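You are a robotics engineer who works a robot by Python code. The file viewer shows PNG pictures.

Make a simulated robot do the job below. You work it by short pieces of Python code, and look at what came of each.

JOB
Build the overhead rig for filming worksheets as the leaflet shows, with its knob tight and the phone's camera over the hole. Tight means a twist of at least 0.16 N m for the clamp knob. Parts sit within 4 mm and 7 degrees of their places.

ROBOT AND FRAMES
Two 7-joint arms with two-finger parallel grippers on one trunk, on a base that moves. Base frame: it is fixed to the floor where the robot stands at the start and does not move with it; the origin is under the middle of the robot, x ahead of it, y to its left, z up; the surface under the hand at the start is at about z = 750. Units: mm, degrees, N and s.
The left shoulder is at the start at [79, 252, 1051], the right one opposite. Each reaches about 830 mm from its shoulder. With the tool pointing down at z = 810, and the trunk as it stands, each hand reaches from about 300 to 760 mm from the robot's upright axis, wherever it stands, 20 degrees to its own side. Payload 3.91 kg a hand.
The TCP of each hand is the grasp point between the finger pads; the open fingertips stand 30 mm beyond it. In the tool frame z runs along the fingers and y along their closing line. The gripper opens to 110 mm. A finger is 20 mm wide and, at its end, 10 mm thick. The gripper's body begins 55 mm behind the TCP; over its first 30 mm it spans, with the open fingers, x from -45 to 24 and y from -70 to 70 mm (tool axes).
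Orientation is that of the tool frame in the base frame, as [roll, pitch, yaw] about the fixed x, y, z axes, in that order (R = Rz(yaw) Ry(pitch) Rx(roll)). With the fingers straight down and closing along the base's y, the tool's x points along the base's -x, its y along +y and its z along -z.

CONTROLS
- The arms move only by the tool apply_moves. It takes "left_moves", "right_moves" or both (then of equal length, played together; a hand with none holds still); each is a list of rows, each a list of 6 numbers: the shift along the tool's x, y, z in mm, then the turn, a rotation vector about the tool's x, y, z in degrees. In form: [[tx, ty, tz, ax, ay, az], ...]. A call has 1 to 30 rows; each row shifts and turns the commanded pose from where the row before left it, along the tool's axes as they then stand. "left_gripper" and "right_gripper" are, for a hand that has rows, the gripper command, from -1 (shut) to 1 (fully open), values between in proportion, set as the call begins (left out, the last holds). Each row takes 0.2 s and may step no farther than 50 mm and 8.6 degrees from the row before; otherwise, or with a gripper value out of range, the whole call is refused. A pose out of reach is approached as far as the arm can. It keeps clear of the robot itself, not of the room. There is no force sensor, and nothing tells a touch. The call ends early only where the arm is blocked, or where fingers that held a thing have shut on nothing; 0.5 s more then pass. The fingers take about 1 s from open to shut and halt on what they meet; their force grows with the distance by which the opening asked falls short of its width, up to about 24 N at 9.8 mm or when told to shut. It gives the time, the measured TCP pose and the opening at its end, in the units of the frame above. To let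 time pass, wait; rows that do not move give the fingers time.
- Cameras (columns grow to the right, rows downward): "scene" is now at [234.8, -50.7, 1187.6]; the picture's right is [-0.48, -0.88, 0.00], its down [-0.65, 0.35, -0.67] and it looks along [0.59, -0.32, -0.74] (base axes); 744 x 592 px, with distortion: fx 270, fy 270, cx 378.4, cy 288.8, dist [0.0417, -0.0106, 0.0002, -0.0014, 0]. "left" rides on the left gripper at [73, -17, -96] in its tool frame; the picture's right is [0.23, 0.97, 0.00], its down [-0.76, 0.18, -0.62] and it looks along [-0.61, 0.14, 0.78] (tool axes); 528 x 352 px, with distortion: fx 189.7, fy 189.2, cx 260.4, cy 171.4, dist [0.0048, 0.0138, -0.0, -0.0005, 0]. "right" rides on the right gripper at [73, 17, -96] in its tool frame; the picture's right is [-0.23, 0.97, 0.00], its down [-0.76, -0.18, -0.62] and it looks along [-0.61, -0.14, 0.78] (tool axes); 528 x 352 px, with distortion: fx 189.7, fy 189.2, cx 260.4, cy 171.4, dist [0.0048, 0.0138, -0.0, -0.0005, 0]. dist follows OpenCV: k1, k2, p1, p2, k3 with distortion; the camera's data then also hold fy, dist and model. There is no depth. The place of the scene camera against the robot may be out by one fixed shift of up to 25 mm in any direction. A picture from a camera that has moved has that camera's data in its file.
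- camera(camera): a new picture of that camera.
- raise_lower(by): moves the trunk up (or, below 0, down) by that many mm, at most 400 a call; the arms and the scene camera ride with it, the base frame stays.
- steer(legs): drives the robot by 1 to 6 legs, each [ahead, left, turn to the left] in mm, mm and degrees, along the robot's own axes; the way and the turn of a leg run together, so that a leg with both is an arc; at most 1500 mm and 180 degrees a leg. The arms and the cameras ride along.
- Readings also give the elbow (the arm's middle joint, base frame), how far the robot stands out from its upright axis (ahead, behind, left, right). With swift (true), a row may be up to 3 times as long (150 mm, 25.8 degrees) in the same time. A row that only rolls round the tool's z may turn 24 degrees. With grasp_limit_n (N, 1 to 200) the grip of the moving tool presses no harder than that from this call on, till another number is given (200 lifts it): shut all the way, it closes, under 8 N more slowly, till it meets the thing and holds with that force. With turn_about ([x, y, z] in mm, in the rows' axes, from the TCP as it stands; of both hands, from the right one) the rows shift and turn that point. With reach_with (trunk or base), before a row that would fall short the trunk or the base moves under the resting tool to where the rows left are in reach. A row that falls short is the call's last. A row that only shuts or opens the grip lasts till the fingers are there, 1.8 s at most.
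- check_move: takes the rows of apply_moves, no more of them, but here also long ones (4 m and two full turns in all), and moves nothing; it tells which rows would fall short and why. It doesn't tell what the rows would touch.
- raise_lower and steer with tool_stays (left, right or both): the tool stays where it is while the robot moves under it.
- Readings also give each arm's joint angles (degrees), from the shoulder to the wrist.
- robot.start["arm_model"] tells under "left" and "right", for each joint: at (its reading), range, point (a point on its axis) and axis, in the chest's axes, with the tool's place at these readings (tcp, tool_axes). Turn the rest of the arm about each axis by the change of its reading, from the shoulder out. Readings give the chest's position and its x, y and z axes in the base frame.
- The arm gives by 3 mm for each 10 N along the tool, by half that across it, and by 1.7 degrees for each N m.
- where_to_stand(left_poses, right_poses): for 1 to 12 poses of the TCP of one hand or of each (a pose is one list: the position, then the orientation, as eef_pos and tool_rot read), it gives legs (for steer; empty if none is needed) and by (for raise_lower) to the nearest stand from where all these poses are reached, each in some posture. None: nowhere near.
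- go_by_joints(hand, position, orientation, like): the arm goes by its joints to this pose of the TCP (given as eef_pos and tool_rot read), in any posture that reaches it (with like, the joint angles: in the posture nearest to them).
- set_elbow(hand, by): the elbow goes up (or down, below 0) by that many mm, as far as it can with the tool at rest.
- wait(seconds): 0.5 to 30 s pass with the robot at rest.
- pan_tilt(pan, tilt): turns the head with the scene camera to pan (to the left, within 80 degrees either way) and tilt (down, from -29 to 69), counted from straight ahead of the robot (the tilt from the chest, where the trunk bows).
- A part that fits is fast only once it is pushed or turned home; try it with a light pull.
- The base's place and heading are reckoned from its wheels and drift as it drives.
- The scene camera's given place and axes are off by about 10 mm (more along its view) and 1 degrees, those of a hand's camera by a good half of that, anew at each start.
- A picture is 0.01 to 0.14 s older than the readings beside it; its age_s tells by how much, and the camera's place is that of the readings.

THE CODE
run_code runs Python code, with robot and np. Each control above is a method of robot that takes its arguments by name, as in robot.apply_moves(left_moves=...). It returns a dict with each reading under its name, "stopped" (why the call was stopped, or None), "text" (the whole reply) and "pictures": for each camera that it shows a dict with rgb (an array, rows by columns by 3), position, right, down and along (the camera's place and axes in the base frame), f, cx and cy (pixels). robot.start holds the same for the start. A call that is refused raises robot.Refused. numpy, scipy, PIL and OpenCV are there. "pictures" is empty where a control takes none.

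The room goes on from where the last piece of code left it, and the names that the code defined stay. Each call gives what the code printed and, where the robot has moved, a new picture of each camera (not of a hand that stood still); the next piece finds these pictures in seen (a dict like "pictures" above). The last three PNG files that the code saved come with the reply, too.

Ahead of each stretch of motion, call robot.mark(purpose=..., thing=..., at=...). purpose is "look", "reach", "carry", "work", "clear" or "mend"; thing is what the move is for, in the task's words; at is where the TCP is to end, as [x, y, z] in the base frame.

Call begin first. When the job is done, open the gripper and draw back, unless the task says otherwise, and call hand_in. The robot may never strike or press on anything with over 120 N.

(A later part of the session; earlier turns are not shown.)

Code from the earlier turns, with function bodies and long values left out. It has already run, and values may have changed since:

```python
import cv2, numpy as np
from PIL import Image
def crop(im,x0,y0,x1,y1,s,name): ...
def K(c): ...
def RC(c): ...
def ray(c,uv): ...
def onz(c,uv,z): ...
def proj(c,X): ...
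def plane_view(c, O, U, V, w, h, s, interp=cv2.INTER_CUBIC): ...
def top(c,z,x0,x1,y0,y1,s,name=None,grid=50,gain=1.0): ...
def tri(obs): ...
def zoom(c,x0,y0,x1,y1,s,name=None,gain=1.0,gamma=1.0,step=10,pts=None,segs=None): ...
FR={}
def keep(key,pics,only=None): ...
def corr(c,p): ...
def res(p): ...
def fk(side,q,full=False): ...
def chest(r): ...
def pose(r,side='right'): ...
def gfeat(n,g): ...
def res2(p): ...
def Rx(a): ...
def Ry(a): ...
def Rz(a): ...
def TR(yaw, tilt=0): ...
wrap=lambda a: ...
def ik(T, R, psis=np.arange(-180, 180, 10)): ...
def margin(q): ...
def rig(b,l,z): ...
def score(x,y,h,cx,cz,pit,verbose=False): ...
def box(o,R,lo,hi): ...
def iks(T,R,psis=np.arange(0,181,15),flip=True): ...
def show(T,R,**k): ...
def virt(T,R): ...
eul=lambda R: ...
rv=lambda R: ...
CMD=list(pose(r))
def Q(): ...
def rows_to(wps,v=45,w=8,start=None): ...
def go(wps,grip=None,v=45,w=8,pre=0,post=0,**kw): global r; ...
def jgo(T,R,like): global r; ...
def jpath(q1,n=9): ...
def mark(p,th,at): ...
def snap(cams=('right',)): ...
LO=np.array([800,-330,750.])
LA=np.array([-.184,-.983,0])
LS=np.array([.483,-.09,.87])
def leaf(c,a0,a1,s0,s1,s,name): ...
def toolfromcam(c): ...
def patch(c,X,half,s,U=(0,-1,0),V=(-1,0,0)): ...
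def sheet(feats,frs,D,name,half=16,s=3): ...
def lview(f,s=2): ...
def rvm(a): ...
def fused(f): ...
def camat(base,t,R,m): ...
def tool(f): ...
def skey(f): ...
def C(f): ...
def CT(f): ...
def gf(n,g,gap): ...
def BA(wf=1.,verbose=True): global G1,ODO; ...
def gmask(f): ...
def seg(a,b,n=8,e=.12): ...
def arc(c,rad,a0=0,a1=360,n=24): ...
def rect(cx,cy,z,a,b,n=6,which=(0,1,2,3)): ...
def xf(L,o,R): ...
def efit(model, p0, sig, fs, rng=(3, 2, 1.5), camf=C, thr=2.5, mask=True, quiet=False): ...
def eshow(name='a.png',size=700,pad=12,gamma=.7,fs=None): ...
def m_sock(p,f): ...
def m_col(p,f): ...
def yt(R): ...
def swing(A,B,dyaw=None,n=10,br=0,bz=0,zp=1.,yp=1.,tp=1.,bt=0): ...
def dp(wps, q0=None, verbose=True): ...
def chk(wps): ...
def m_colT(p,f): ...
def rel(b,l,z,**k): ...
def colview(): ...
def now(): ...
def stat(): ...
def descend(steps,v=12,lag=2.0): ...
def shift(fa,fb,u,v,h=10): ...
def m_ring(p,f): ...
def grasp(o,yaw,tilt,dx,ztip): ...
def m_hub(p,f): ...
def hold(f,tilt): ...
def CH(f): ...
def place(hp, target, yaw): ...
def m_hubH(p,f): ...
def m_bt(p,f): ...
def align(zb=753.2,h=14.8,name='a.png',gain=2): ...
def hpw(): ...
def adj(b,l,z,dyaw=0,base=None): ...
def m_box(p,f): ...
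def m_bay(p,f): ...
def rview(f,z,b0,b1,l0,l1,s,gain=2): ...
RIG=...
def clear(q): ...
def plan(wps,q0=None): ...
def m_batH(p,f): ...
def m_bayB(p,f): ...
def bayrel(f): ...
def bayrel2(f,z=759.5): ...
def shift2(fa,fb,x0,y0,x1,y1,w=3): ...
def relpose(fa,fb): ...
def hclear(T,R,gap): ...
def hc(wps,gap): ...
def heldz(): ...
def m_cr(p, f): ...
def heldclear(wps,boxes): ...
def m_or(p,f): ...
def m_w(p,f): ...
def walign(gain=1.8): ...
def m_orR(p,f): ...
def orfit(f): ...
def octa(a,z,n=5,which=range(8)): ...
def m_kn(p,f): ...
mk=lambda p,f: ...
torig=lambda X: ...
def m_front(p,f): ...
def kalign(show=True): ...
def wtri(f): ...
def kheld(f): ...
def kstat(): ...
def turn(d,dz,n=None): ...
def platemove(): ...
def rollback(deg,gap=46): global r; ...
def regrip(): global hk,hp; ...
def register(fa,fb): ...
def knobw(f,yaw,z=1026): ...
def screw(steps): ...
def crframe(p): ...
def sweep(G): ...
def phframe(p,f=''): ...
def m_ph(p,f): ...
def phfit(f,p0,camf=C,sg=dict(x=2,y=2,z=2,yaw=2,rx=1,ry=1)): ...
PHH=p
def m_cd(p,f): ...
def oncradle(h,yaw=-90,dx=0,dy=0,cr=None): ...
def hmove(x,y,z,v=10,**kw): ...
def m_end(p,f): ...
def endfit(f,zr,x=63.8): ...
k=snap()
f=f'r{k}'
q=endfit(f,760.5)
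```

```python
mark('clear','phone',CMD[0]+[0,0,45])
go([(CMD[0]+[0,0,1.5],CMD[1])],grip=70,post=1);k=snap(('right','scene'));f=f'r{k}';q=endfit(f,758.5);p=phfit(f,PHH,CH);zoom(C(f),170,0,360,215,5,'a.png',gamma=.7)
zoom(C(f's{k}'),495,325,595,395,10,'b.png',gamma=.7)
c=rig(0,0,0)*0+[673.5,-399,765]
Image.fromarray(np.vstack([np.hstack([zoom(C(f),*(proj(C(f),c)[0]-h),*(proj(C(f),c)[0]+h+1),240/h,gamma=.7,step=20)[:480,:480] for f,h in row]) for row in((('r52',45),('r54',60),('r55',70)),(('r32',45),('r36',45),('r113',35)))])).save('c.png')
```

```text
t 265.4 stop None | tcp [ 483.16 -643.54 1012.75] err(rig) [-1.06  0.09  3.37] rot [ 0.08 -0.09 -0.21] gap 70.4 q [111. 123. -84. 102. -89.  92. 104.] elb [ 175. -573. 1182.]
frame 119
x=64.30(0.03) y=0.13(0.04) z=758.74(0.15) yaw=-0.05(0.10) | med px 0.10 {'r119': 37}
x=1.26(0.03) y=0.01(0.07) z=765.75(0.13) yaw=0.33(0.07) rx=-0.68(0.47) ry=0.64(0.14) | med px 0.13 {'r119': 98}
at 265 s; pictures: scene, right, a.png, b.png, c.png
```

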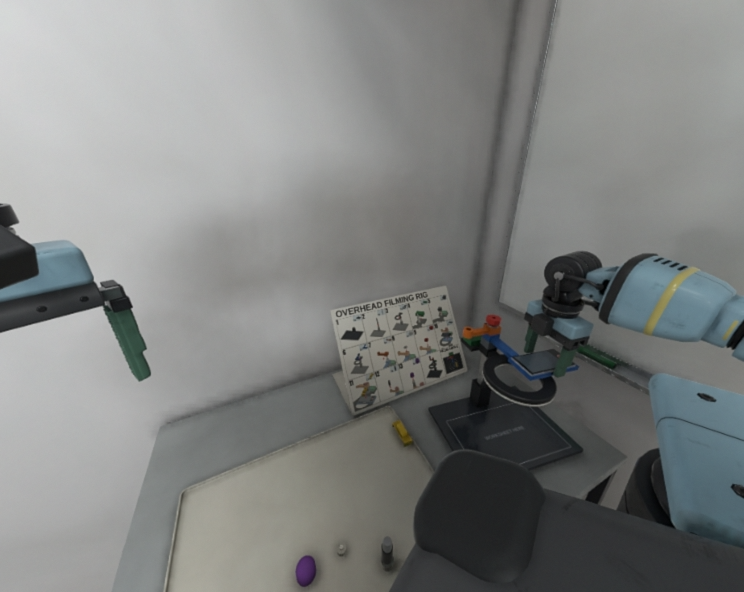

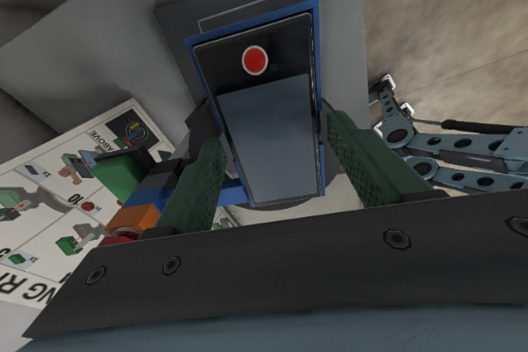

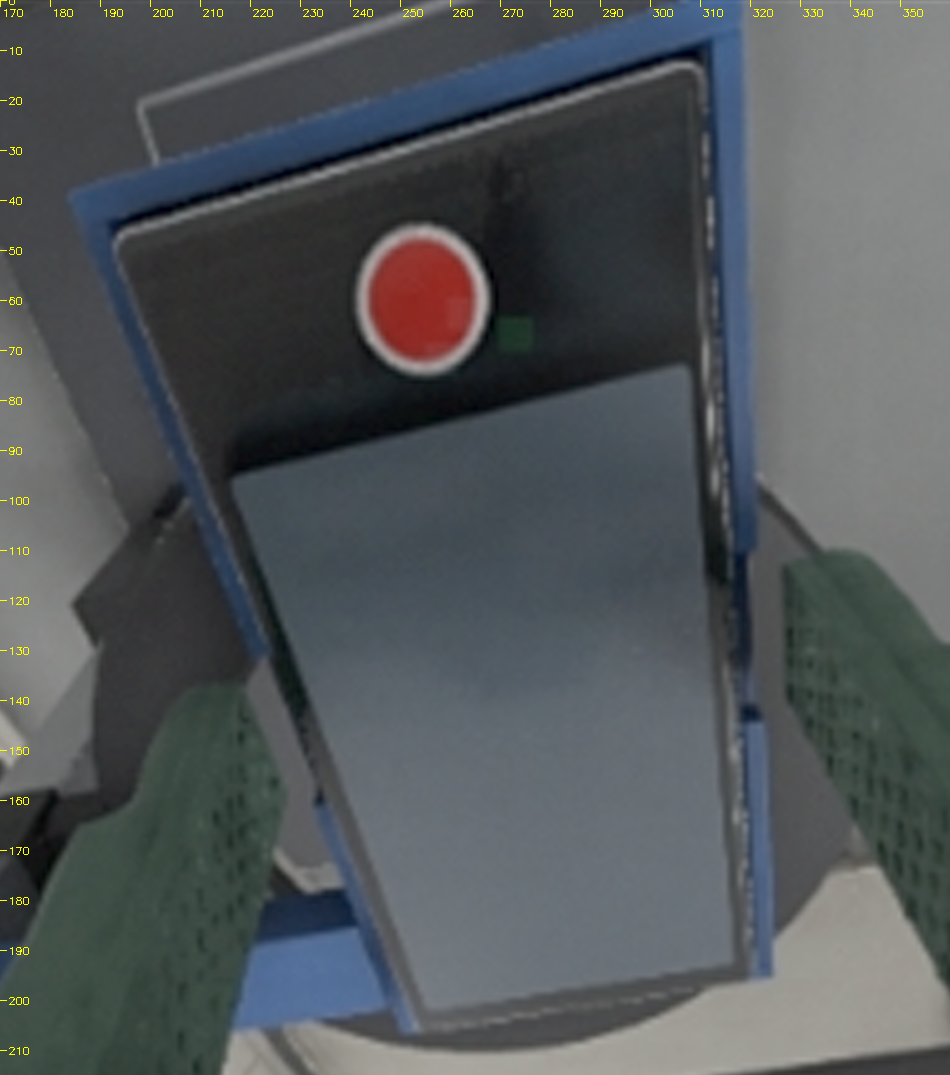

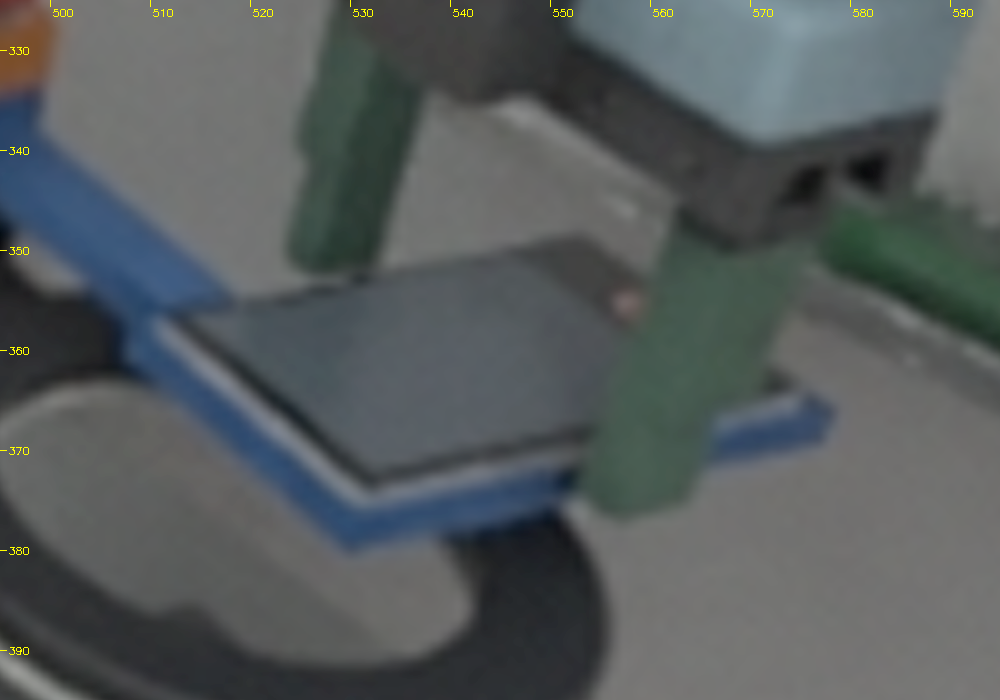

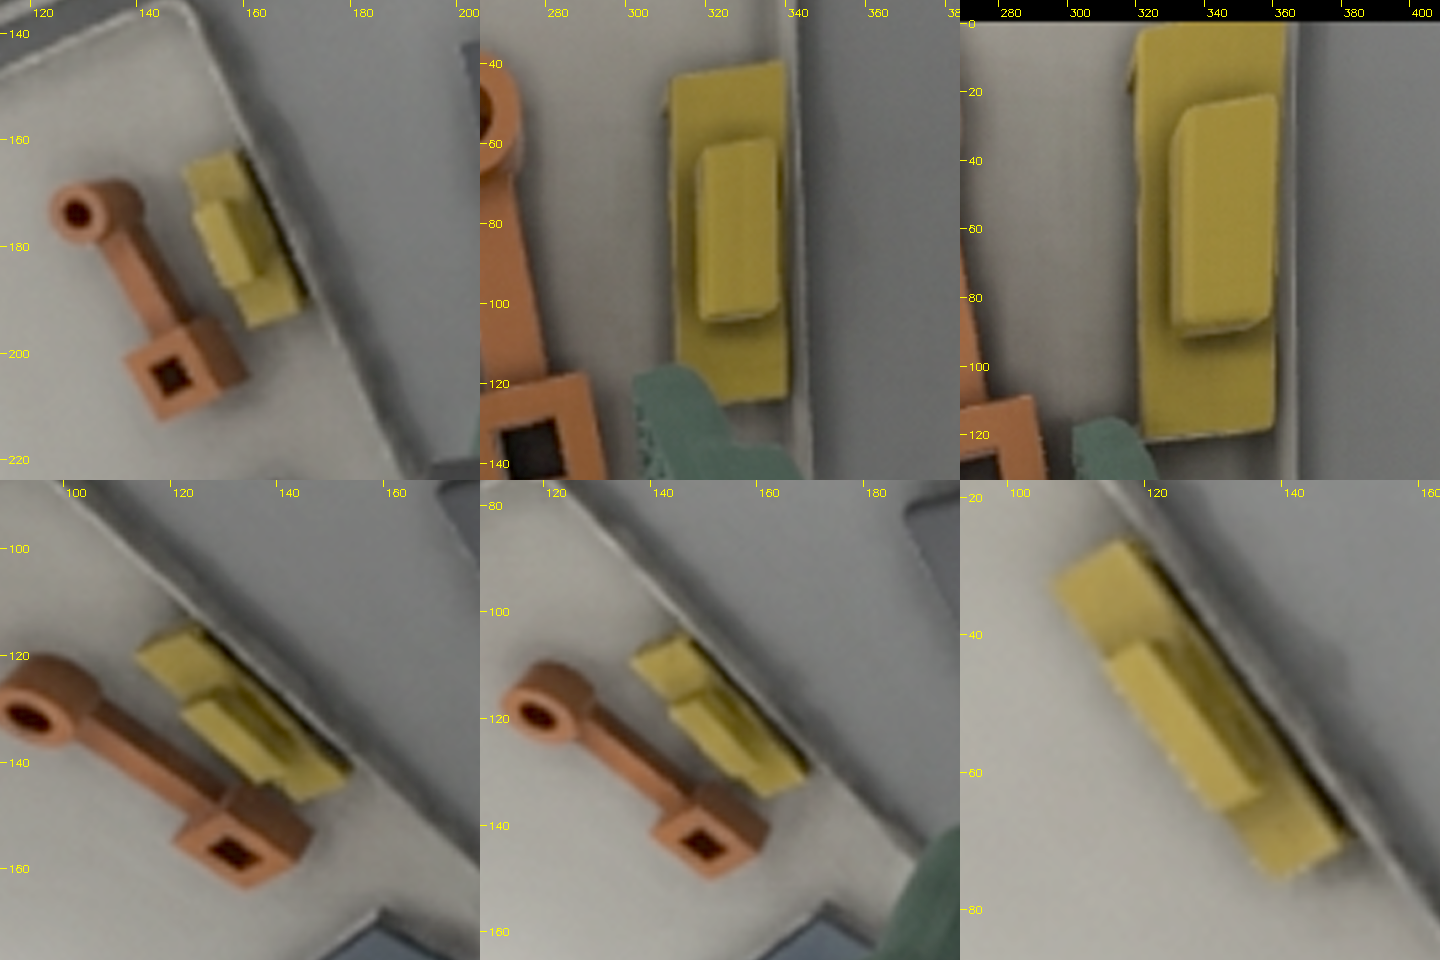

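```python
def best(X,n=8,nrm=None,side=False):
    o=[]
    for f in FR:
        try: c=C(f)
        except Exception: continue
        u=proj(c,X)[0];H_,W_=FR[f]['rgb'].shape[:2]
        if not(15<u[0]<W_-15 and 15<u[1]<H_-15): continue
        if f[0]!='s' and not gmask(f)[int(u[1]),int(u[0])]: continue
        d=c['position']-X;D=np.linalg.norm(d)
        if nrm is not None: J=np.array([proj(c,X+a)[0]-u for a in nrm]);s=np.linalg.svd(J)[1].min()
        else: s=np.linalg.norm(proj(c,X+[0,0,1.])[0]-u)
        o.append((round(s,2),f))
    return sorted(o)[::-1][:n]
b=best(LO+50*LA+55*LS,nrm=(LA,LS));print(b);b2=best(LO+170*LA+55*LS,nrm=(LA,LS));print(b2)
ims=[]
for s,f in b[:1]+b[3:4]+b2[:1]:
    leaf(C(f),0,260,5,100,5,'a.png');ims.append(np.array(Image.open('a.png')))
Image.fromarray(np.vstack(ims)).save('a.png')
c=np.array([673.5,-399,765]);b=best(c,12);print(b)
Image.fromarray(np.vstack([np.hstack([zoom(C(f),*(proj(C(f),c)[0]-40),*(proj(C(f),c)[0]+41),4.5,gamma=.7,step=20)[:360,:360] for s,f in b[i:i+4]]) for i in(0,4,8)])).save('c.png')
```

```text
[(np.float64(0.97), 'r4'), (np.float64(0.78), 'r3'), (np.float64(0.58), 'r89'), (np.float64(0.58), 'r102'), (np.float64(0.57), 'r97'), (np.float64(0.57), 'r93'), (np.float64(0.57), 'r88'), (np.float64(0.57), 'r80')]
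[(np.float64(0.6), 'r34'), (np.float64(0.6), 'r33'), (np.float64(0.6), 'r32'), (np.float64(0.6), 'r15'), (np.float64(0.6), 'r13'), (np.float64(0.6), 'r12'), (np.float64(0.59), 'r35'), (np.float64(0.59), 'r30')]
[(np.float64(0.8), 'r56'), (np.float64(0.79), 'r55'), (np.float64(0.43), 'r26'), (np.float64(0.42), 'r25'), (np.float64(0.41), 'r35'), (np.float64(0.41), 'r34'), (np.float64(0.41), 'r33'), (np.float64(0.41), 'r32'), (np.float64(0.4), 'r54'), (np.float64(0.39), 'r31'), (np.float64(0.39), 'r30'), (np.float64(0.38), 'r57')]
at 265 s; pictures: a.png, c.png
```

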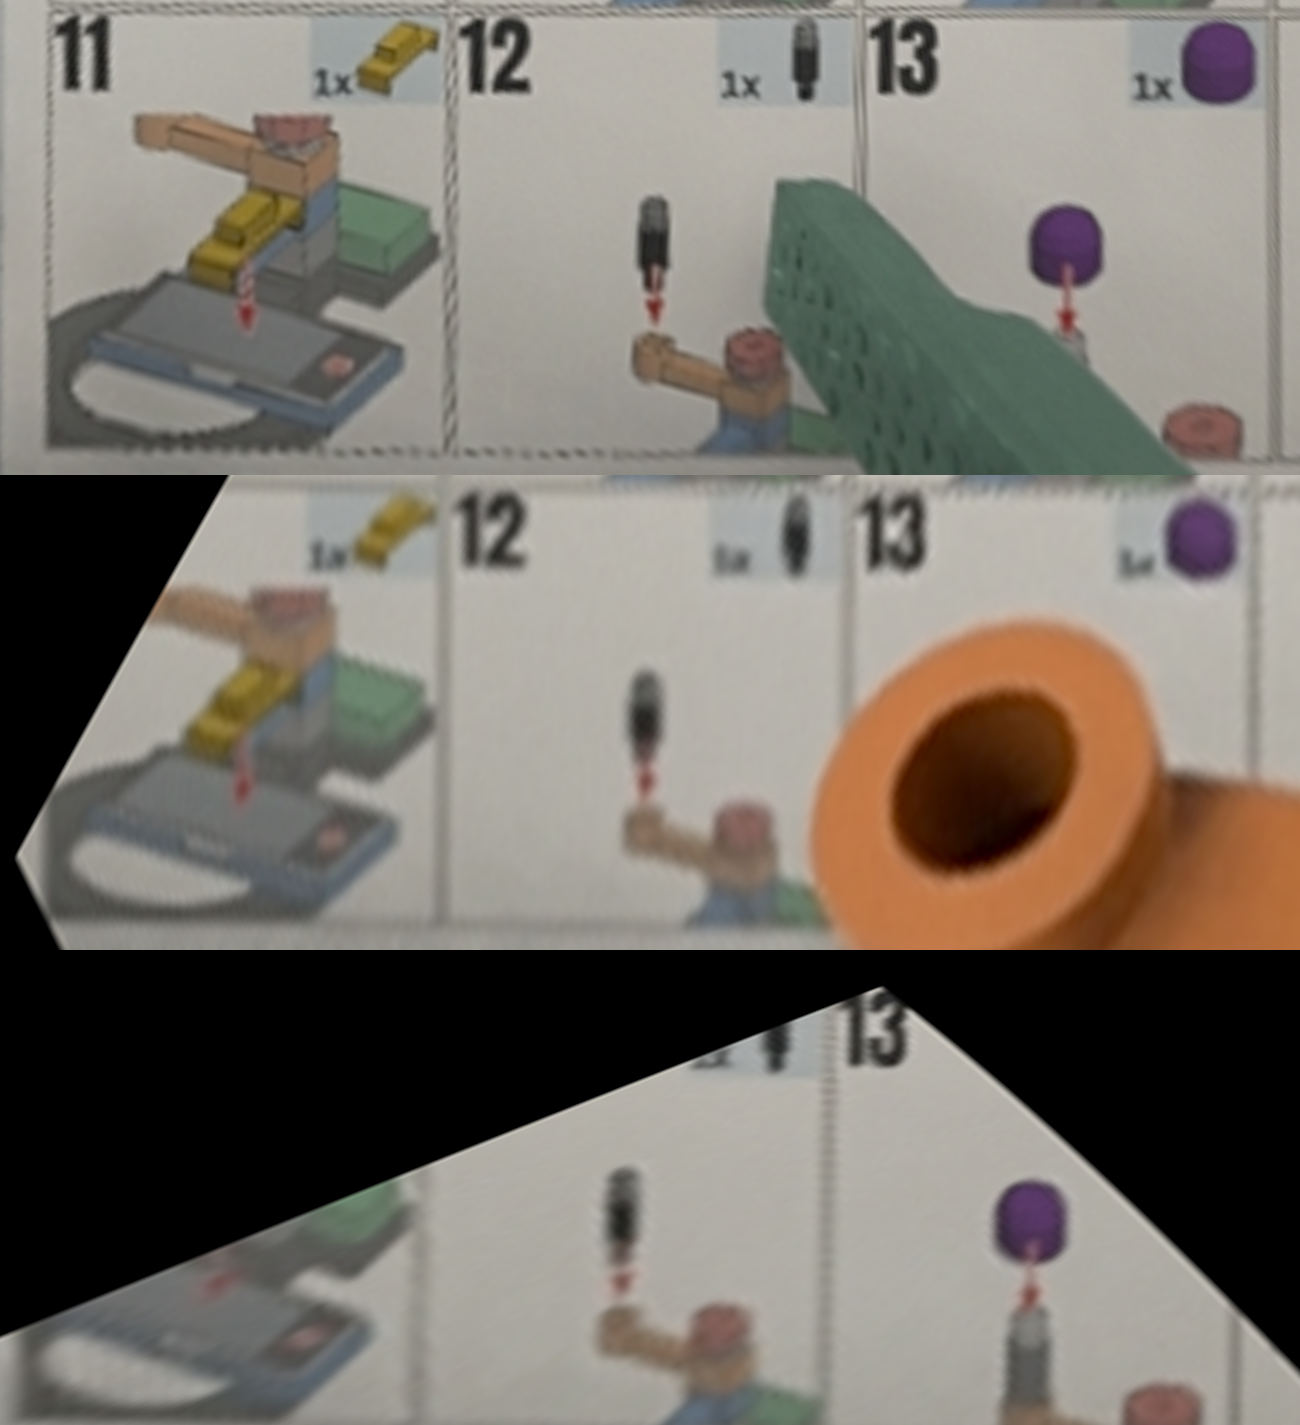

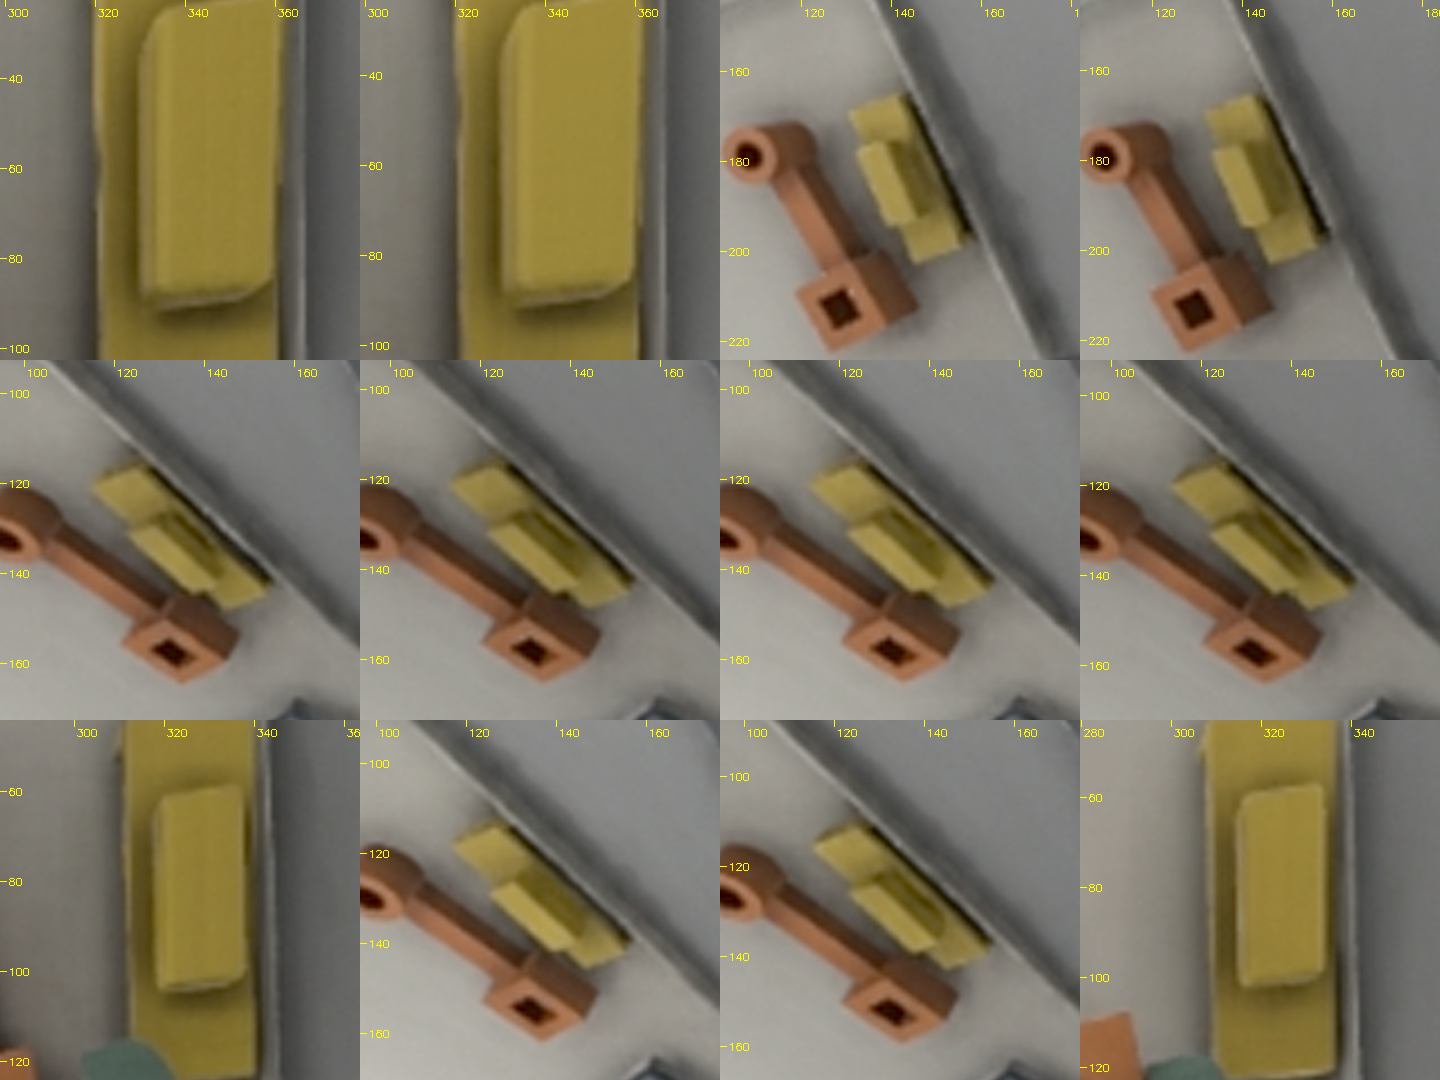

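```python
def m_cl(p,f):
    return xf(rect(0,0,0,p['a'],p['b'],12)+rect(0,0,p['h'],p['ha'],p['hb'],8,(0,2,3) if f in('r54','r55','r57') else (0,1,2)),[p['x']+p.get('dx'+f,0),p['y']+p.get('dy'+f,0),p['z']],Rz(p['yaw']))
fs=['r54','r55','r57','r52','r113','r32','r26'];p0=dict(x=673.5,y=-399,z=765,a=65,b=22,yaw=-12.5,h=11,ha=32,hb=14);sg=dict(x=3,y=3,z=3,a=2,b=2,yaw=3,h=3,ha=2,hb=2)
for f in fs:
    for a in('dx','dy'): p0[a+f]=0;sg[a+f]=.5
CL=efit(m_cl,p0,sg,fs,rng=(2,1.5,1,1));eshow('a.png',480,fs=fs[:6])
RIG[3]=np.array([rig(b,l,992) for b in(-153,-120,-88) for l in(19,-12,-44,-75,-107)])
G=grasp([CL['x'],CL['y']],CL['yaw'],0,0,CL['z']+1.5);H=(G[0]+[0,0,35],G[1]);up=(CMD[0]+[0,0,28],CMD[1],25)
M=(rig(-112,45,1055),TR(-55,0))
W=[up,M]+swing(M,H,None,6,zp=2.5,bz=5);hc(W,70);plan(W+[G])
```

```text
x=672.50(0.32) y=-400.53(0.38) z=764.84(0.44) a=66.23(0.17) b=23.53(0.11) yaw=-13.17(0.13) h=12.35(0.19) ha=31.03(0.11) hb=13.20(0.17) dxr54=-0.03(0.31) dyr54=0.19(0.41) dxr55=0.39(0.31) dyr55=0.66(0.43) dxr57=0.23(0.31) dyr57=-0.39(0.41) dxr52=0.75(0.33) dyr52=-0.10(0.42) dxr113=-0.38(0.32) dyr113=0.71(0.43) dxr32=-1.31(0.38) dyr32=-0.66(0.55) dxr26=-0.36(0.33) dyr26=-2.54(0.48) | med px 0.15 {'r54': 60, 'r55': 55, 'r57': 64, 'r52': 65, 'r113': 70, 'r32': 62, 'r26': 63}
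hand clear [14, 34, 36, 45, 46, 41, 71, 93]
margin [23, 21, 25, 29, 29, 31, 34, 39, 42] 
psi [70, 70, 75, 80, 80, 80, 80, 80, 80] maxstep 40 
clear [152, 161, 159, 155, 142, 114, 78, 32, 17] 
end q [  56.   73.  -52.   94. -106.   73.   45.]
10 every row is in reach
at 265 s; pictures: scene, a.png
```

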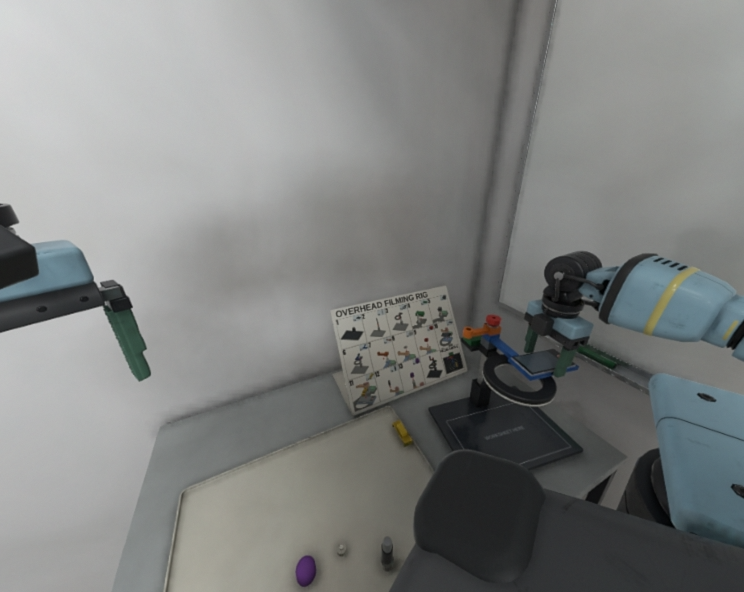

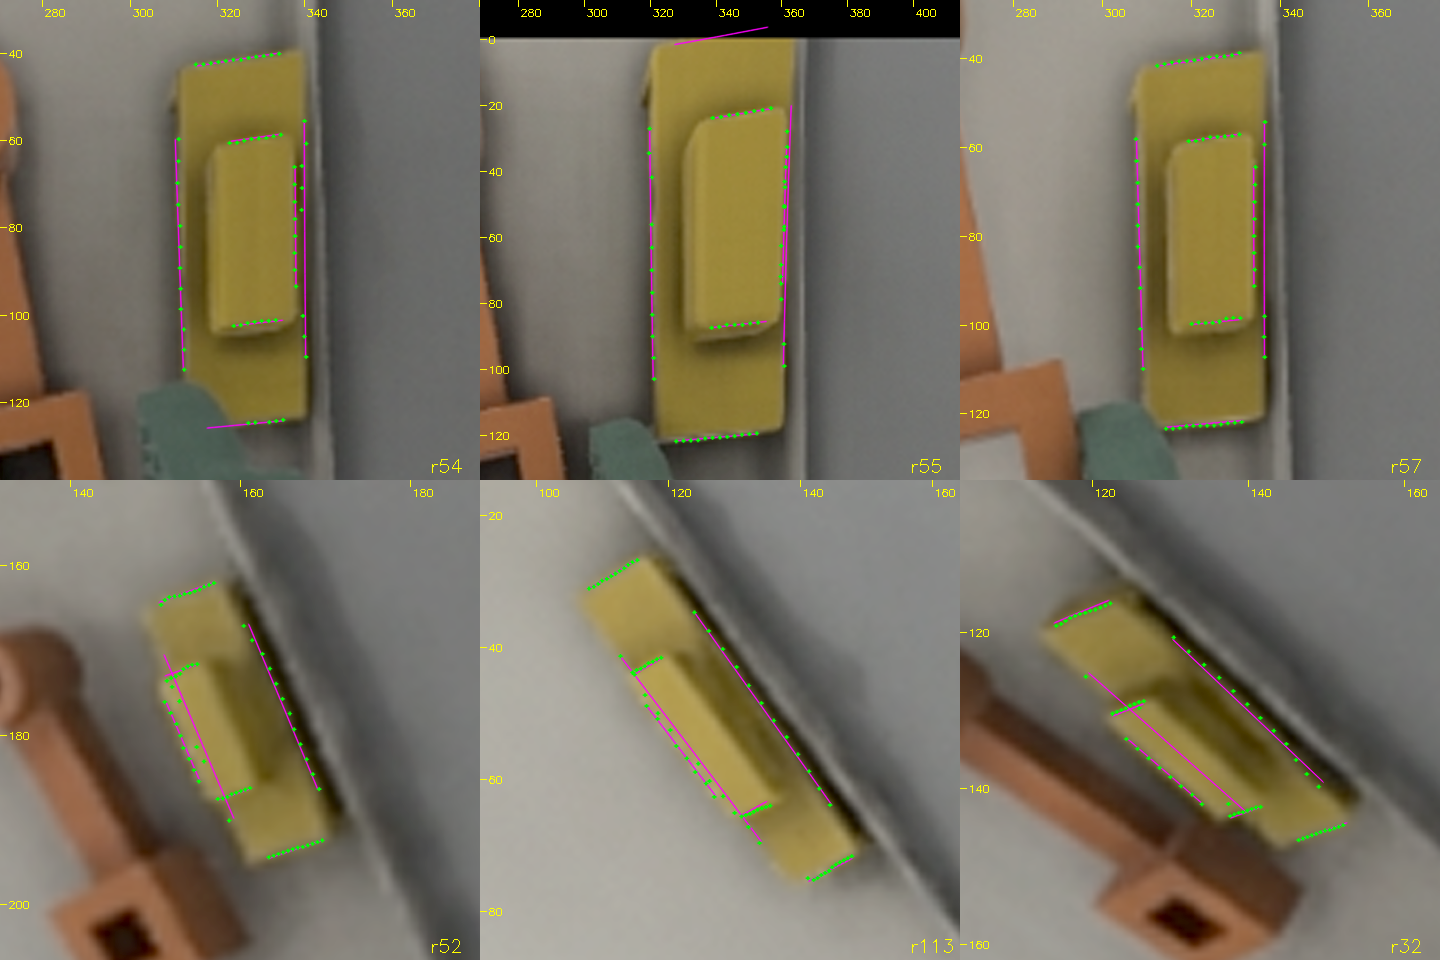

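```python
for y0,tl in((-13.2,0),(-103.2,15),(-103.2,25),(-13.2,15)):
    print(y0,tl);sweep(grasp([CL['x'],CL['y']],y0,tl,0,767))
for y0,tl in((-110.5,15),(-110.5,25),(69.5,15)):
    print('place',y0,tl);sweep(grasp(rig(-120,-44,0),y0,tl,0,995))
```

```text
-13.2 0
20 [  33.   34.   12.   94. -148.  109.   19.] m 6 elb [ 374. -416.  909.] clr 51
30 [  31.   41.    6.   94. -139.  105.   26.] m 10 elb [ 373. -446.  930.] clr 26
40 [  31.   48.   -1.   94. -132.  100.   31.] m 15 elb [ 374. -473.  955.] clr 4
50 [  32.   55.   -9.   94. -125.   94.   36.] m 21 elb [ 379. -496.  984.] clr -10
60 [  35.   62.  -18.   94. -118.   87.   40.] m 28 elb [ 387. -513. 1016.] clr -9
70 [  42.   68.  -32.   94. -112.   80.   43.] m 35 elb [ 397. -525. 1049.] clr 4
80 [  56.   73.  -52.   94. -106.   73.   45.] m 42 elb [ 410. -531. 1083.] clr 17
90 [  80.   76.  -83.   94. -100.   66.   47.] m 49 elb [ 425. -531. 1117.] clr 39
100 [ 108.   75. -117.   94.  -94.   58.   48.] m 30 elb [ 442. -525. 1149.] clr 58
110 [ 126.   70. -141.   94.  -87.   51.   48.] m 6 elb [ 459. -513. 1179.] clr 64
110 [-54. 110.  39.  94. -87.  51.  48.] m 12 elb [ 459. -513. 1179.] clr 64
120 [-45. 116.  23.  94. -80.  43.  47.] m 21 elb [ 478. -496. 1206.] clr 72
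130 [-40. 122.  12.  94. -71.  36.  44.] m 25 elb [ 496. -473. 1229.] clr 82
-103.2 15
30 [  36.   37.   -1.   93. -156.  113.  117.] m 2 elb [ 392. -421.  921.] clr 59
40 [  37.   44.   -9.   93. -147.  109.  124.] m 6 elb [ 397. -449.  945.] clr 35
50 [  40.   51.  -18.   93. -138.  104.  130.] m 11 elb [ 404. -472.  973.] clr 16
60 [  44.   57.  -29.   93. -131.   99.  135.] m 16 elb [ 414. -490. 1004.] clr 9
70 [  53.   63.  -43.   93. -124.   93.  140.] m 22 elb [ 426. -502. 1037.] clr 16
80 [  66.   67.  -63.   93. -117.   87.  144.] m 28 elb [ 440. -508. 1070.] clr 31
90 [  84.   69.  -87.   93. -111.   80.  147.] m 25 elb [ 455. -508. 1104.] clr 53
100 [ 103.   68. -112.   93. -105.   72.  149.] m 23 elb [ 471. -501. 1137.] clr 72
110 [ 118.   64. -132.   93.  -99.   65.  151.] m 15 elb [ 487. -489. 1167.] clr 85
110 [-62. 116.  48.  93. -99.  65. 151.] m 4 elb [ 487. -489. 1167.] clr 85
120 [-52. 121.  32.  93. -93.  58. 152.] m 14 elb [ 504. -471. 1195.] clr 103
130 [-47. 127.  21.  93. -86.  50. 152.] m 19 elb [ 520. -447. 1219.] clr 119
-103.2 25
40 [  41.   41.  -14.   92. -157.  114.  124.] m 1 elb [ 410. -429.  938.] clr 55
50 [  44.   48.  -24.   92. -148.  111.  131.] m 4 elb [ 420. -452.  964.] clr 33
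60 [  49.   54.  -35.   92. -139.  107.  137.] m 8 elb [ 431. -470.  994.] clr 20
70 [  58.   59.  -49.   92. -131.  101.  142.] m 14 elb [ 444. -482. 1025.] clr 24
80 [  70.   62.  -67.   92. -124.   95.  147.] m 20 elb [ 459. -488. 1058.] clr 35
90 [  84.   64.  -87.   92. -117.   89.  151.] m 21 elb [ 474. -487. 1091.] clr 57
100 [ 100.   63. -108.   92. -110.   82.  154.] m 18 elb [ 490. -481. 1123.] clr 80
110 [ 112.   60. -127.   92. -104.   75.  156.] m 16 elb [ 506. -469. 1153.] clr 92
120 [ 122.   55. -142.   92.  -98.   68.  157.] m 5 elb [ 521. -450. 1180.] clr 110
120 [-58. 125.  38.  92. -98.  68. 157.] m 8 elb [ 521. -450. 1180.] clr 110
130 [-52. 131.  26.  92. -91.  60. 158.] m 14 elb [ 535. -427. 1204.] clr 132
-13.2 15
20 [  22.   31.   17.  106. -154.   98.   20.] m 10 elb [ 323. -415.  890.] clr 67
30 [  20.   38.   12.  106. -147.   93.   27.] m 17 elb [ 322. -449.  913.] clr 48
40 [  18.   46.    7.  106. -142.   89.   34.] m 22 elb [ 325. -480.  941.] clr 24
50 [  18.   53.    1.  106. -136.   83.   40.] m 28 elb [ 332. -506.  972.] clr 5
60 [  18.   61.   -6.  106. -132.   77.   46.] m 32 elb [ 343. -526. 1007.] clr -2
70 [  22.   69.  -16.  106. -128.   71.   52.] m 36 elb [ 357. -540. 1043.] clr 4
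80 [  32.   76.  -32.  106. -124.   64.   57.] m 38 elb [ 373. -548. 1080.] clr 8
90 [  60.   81.  -66.  106. -121.   57.   62.] m 38 elb [ 392. -549. 1116.] clr 25
100 [ 108.   80. -120.  106. -118.   50.   67.] m 27 elb [ 413. -543. 1151.] clr 49
110 [ -46.  105.   29.  106. -116.   43.   72.] m 20 elb [ 435. -530. 1184.] clr 72
120 [ -38.  112.   14.  106. -115.   35.   78.] m 28 elb [ 458. -512. 1213.] clr 85
130 [ -35.  120.    5.  106. -115.   28.   84.] m 27 elb [ 480. -487. 1237.] clr 94
place -110.5 15
50 [ -44.   61.   85.  108. -111.  113.  108.] m 2 elb [ 210. -577. 1118.] clr 128
50 [ 136.  119.  -95.  108. -111.  113.  108.] m 2 elb [ 210. -577. 1118.] clr 128
60 [ -60.   61.   93.  108. -105.  105.  111.] m 6 elb [ 200. -580. 1158.] clr 129
60 [ 120.  119.  -87.  108. -105.  105.  111.] m 10 elb [ 200. -580. 1158.] clr 129
70 [104. 120. -80. 108. -99.  97. 113.] m 18 elb [ 196. -578. 1200.] clr 129
80 [ 89. 122. -73. 108. -93.  89. 113.] m 25 elb [ 199. -573. 1241.] clr 129
90 [ 76. 124. -68. 108. -88.  80. 114.] m 23 elb [ 206. -563. 1281.] clr 129
100 [ 64. 128. -65. 108. -82.  72. 113.] m 19 elb [ 220. -549. 1319.] clr 129
110 [ 53. 131. -63. 108. -76.  64. 111.] m 16 elb [ 239. -532. 1352.] clr 129
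120 [ 43. 135. -61. 108. -69.  56. 108.] m 12 elb [ 262. -512. 1380.] clr 129
130 [ 33. 138. -61. 108. -61.  48. 104.] m 9 elb [ 289. -490. 1403.] clr 129
place -110.5 25
60 [ -56.   63.   88.  112. -115.  111.  114.] m 4 elb [ 213. -581. 1147.] clr 121
60 [ 124.  117.  -92.  112. -115.  111.  114.] m 4 elb [ 213. -581. 1147.] clr 121
70 [ 107.  118.  -83.  112. -109.  103.  118.] m 12 elb [ 210. -581. 1190.] clr 121
80 [  90.  119.  -74.  112. -103.   95.  120.] m 20 elb [ 212. -576. 1233.] clr 121
90 [ 76. 122. -67. 112. -98.  86. 122.] m 25 elb [ 219. -567. 1275.] clr 121
100 [ 62. 125. -62. 112. -93.  78. 123.] m 22 elb [ 233. -553. 1313.] clr 121
110 [ 51. 129. -59. 112. -88.  69. 123.] m 18 elb [ 251. -535. 1348.] clr 121
120 [ 41. 133. -57. 112. -83.  60. 122.] m 14 elb [ 274. -513. 1378.] clr 121
130 [ 31. 138. -57. 112. -76.  52. 120.] m 9 elb [ 300. -489. 1402.] clr 121
place 69.5 15
40 [-38.  58.  88.  90. -90. 111. -84.] m 4 elb [ 205. -572. 1099.] clr 121
40 [142. 122. -92.  90. -90. 111. -84.] m 4 elb [ 205. -572. 1099.] clr 122
50 [-51.  59.  91.  90. -83. 104. -84.] m 11 elb [ 192. -576. 1132.] clr 134
50 [129. 121. -89.  90. -83. 104. -84.] m 11 elb [ 192. -576. 1132.] clr 134
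60 [-63.  58.  95.  90. -77.  97. -85.] m 3 elb [ 184. -577. 1166.] clr 144
60 [117. 122. -85.  90. -77.  97. -85.] m 18 elb [ 184. -577. 1166.] clr 144
70 [104. 123. -82.  90. -70.  90. -87.] m 24 elb [ 182. -575. 1202.] clr 146
80 [ 92. 124. -79.  90. -63.  83. -90.] m 23 elb [ 185. -571. 1237.] clr 146
90 [ 80. 125. -77.  90. -56.  77. -94.] m 22 elb [ 194. -564. 1270.] clr 146
100 [ 69. 127. -75.  90. -47.  71. -99.] m 20 elb [ 208. -555. 1302.] clr 146
110 [  58.  129.  -74.   90.  -39.   66. -105.] m 18 elb [ 227. -544. 1330.] clr 146
120 [  48.  131.  -73.   90.  -29.   62. -111.] m 16 elb [ 250. -531. 1353.] clr 146
130 [  38.  133.  -73.   90.  -18.   59. -119.] m 14 elb [ 277. -517. 1372.] clr 146
at 265 s; pictures: none, as the robot has not moved
```

```python
H=(G[0]+[0,0,55],G[1]);M=(rig(-108,40,1055),TR(-45,0))
go([up,M]);k=snap(('right','scene'));kM=k
mark('reach','clip',G[0]);W=swing(M,H,None,6,zp=2.5,bz=5);hc(W,50)
go(W,grip=32);k=snap(('right','scene'));f=f'r{k}';print('arm clear',clear(Q()))
zoom(C(f'r{kM}'),240,0,500,170,5,'b.png',gamma=.7)
def m_cl(p,f):
    return xf(rect(0,0,0,p['a'],p['b'],12)+rect(0,0,p['h'],p['ha'],p['hb'],8,(1,2,3)),[p['x'],p['y'],p['z']],Rz(p['yaw'])@rvm([0,p.get('ry',0),0]))
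CL={a:b for a,b in CL.items() if a[0]!='d'};p=efit(m_cl,CL,dict(x=3,y=3,yaw=3,a=1,b=1,hb=1),[f],rng=(3,2,1.5,1));eshow()
```

```text
t 268.2 stop None | tcp [ 525.68 -572.08 1059.33] err(rig) [ 1.06 -1.05  4.33] rot [ 0.11 -0.32 -0.21] gap 70.4 q [110. 115. -75. 107. -85. 101.  53.] elb [ 223. -581. 1185.]
frame 120
hand clear [35, 54, 47, 41, 70, 103]
t 270.4 stop None | tcp [ 671.1  -402.9   857.85] err(rig) [-0.49 -2.71  6.51] rot [ 0.14  0.04 -0.34] gap 32.5 q [ 96.  80. -92.  99. -96.  72.  48.] elb [ 415. -545. 1146.]
frame 121
arm clear 66.60177498376817
x=673.34(0.06) y=-400.68(0.05) yaw=-13.10(0.25) a=68.00(0.12) b=22.45(0.13) hb=14.23(0.15) | med px 0.13 {'r121': 72}
at 270 s; pictures: scene, right, b.png, a.png
```

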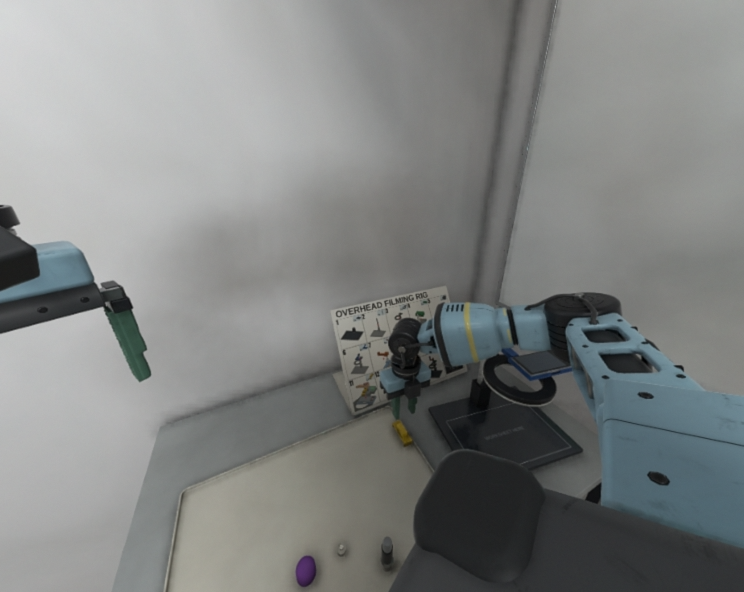

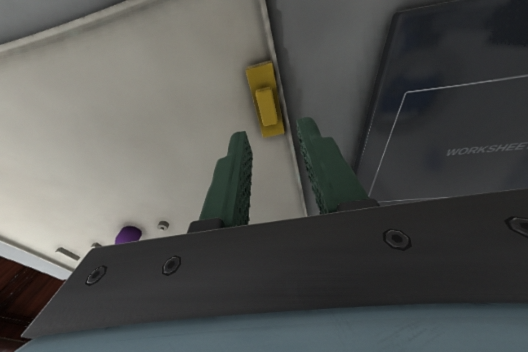

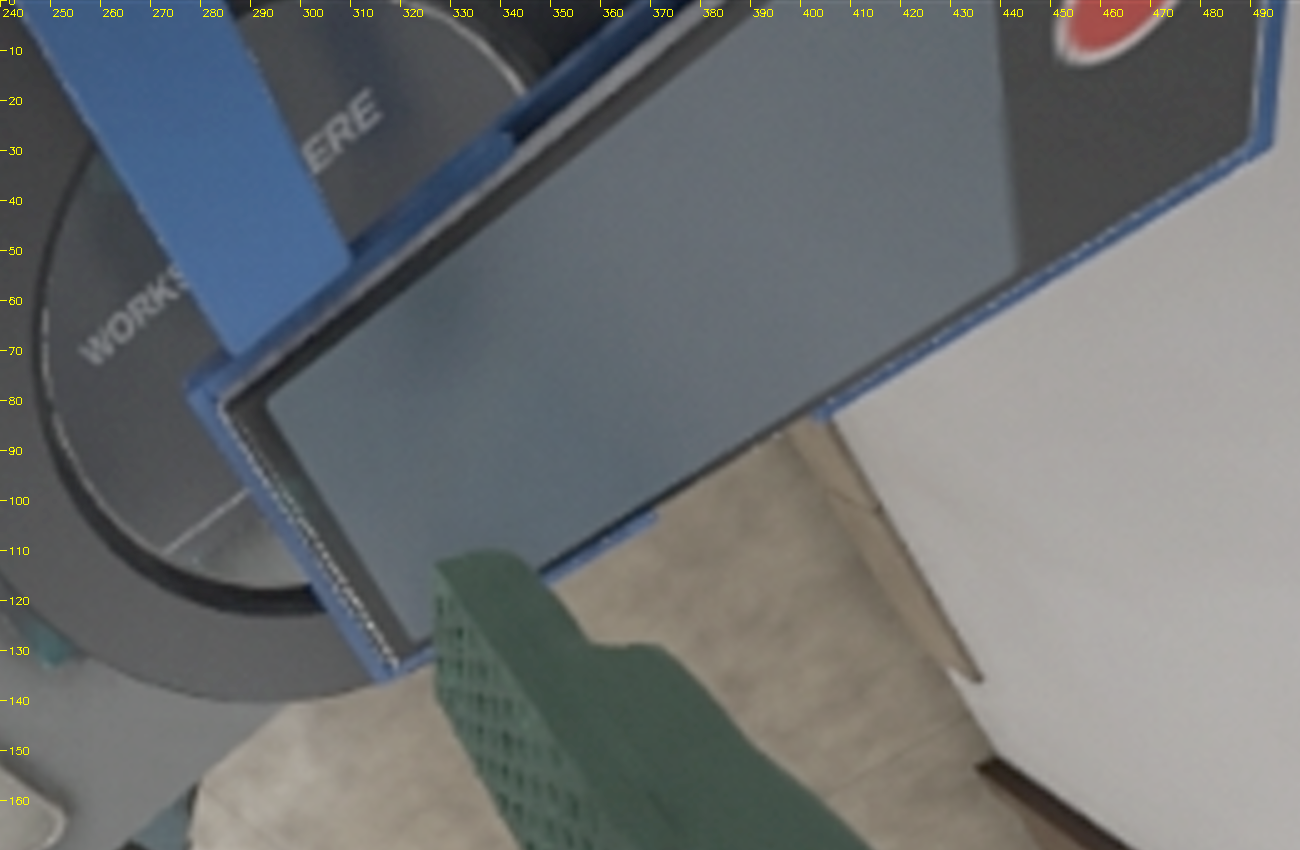

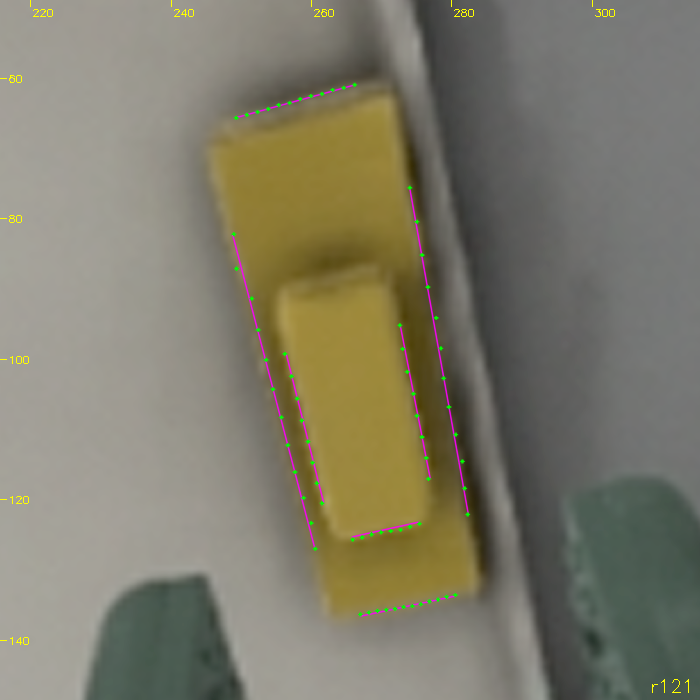

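```python
G=grasp([672.5,-400.3],-13.1,0,0,766);go([G],v=30);k=snap();f=f'r{k}';print('arm clear',clear(Q()))
def m_cl(p,f):
    return xf(rect(0,0,0,p['a'],p['b'],12,(1,2,3))+rect(0,0,-p['d'],p['a'],p['b'],12,(0,))+rect(0,0,p['h'],p['ha'],p['hb'],8,(1,2,3)),[p['x'],p['y'],p['z']],Rz(p['yaw'])@rvm([0,p.get('ry',0),0]))
CL.update(a=66,b=22.5,hb=14,d=11.6);p=efit(m_cl,CL,dict(x=3,y=3,z=2,yaw=3),[f],rng=(3,2,1.5,1));eshow()
t,R=fused(f);print('clip top centre in tool',R.T@([p['x'],p['y'],p['z']]-t))
```

```text
t 271.3 stop None | tcp [ 672.01 -402.35  799.26] err(rig) [ 0.25 -2.09  3.26] rot [ 0.19  0.06 -0.46] gap 32.5 q [ 89.  76. -94.  94. -98.  64.  48.] elb [ 426. -529. 1127.]
frame 122
arm clear 46.75575243398427
x=672.95(0.07) y=-400.89(0.05) z=764.76(0.19) yaw=-13.03(0.24) | med px 0.16 {'r122': 71}
clip top centre in tool [ 0.59 -1.52 34.51]
at 271 s; pictures: scene, right, a.png
```

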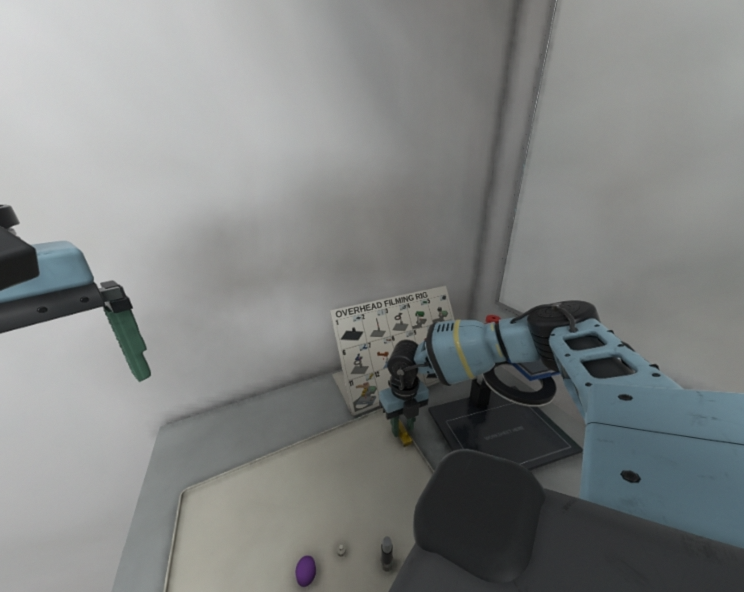

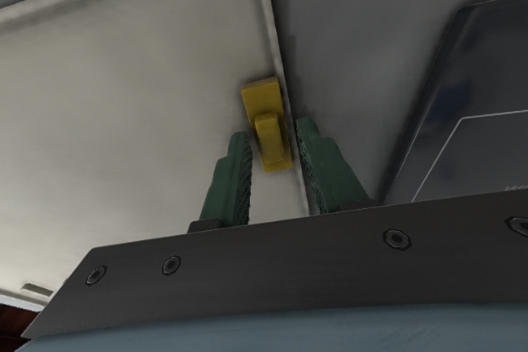

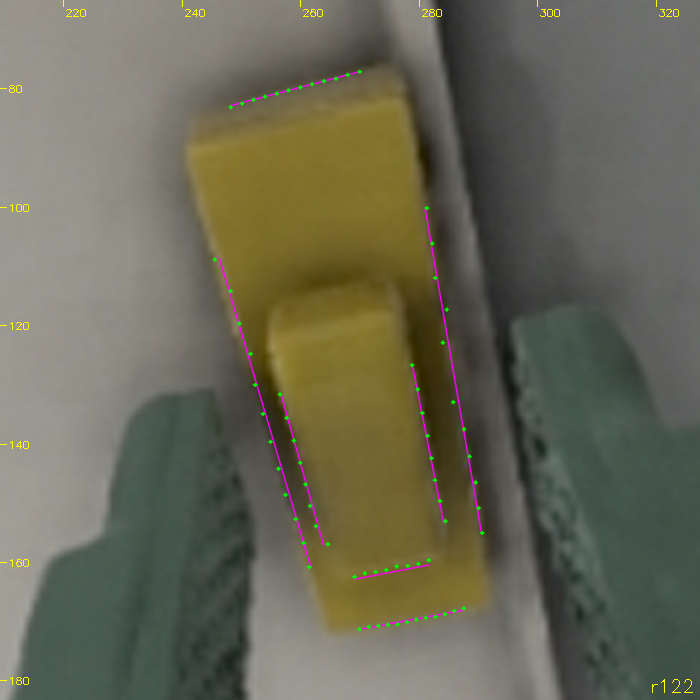

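```python
go([(CMD[0]+CMD[1]@[.4,-1.2,2.5],CMD[1])],grip=0,post=2);k=snap();f=f'r{k}';hold(f,0)
def m_cl(p,f):
    a,b=p['a']/2,p['b']/2
    E=[seg((13,s*b,0),(a,s*b,0),10) for s in(-1,1)]+[seg((a,-b,0),(a,b,0),10),seg((a,-b,-p['d']),(a,b,-p['d']),10),seg((-a,-6,0),(-a,6,0),6),seg((-p['ha']/2,-5,p['h']),(-p['ha']/2,5,p['h']),6),seg((p['ha']/2,-5,p['h']),(p['ha']/2,5,p['h']),6)]
    return xf(E,[p['x'],p['y'],p['z']],Rz(p['yaw'])@rvm([0,p.get('ry',0),0]))
p=efit(m_cl,{**CL,'x':0,'y':0,'yaw':0},dict(x=3,y=3,z=2,yaw=3,d=1),[f],rng=(3,2,1.5,1),camf=CH,mask=False);eshow()
```

```text
t 272.0 stop None | tcp [ 672.46 -400.36  798.65] err(rig) [-0.26 -1.31  5.15] rot [ 0.12  0.03 -0.04] gap 12.9 q [ 89.  76. -94.  93. -98.  64.  47.] elb [ 427. -532. 1126.]
frame 123
tip z 768.6538643855529 tilt -0.010439765540016632
x=0.00(0.13) y=-0.12(0.15) z=764.87(0.26) yaw=0.12(0.36) d=12.03(0.44) | med px 0.12 {'r123': 54}
at 272 s; pictures: scene, right, a.png
```

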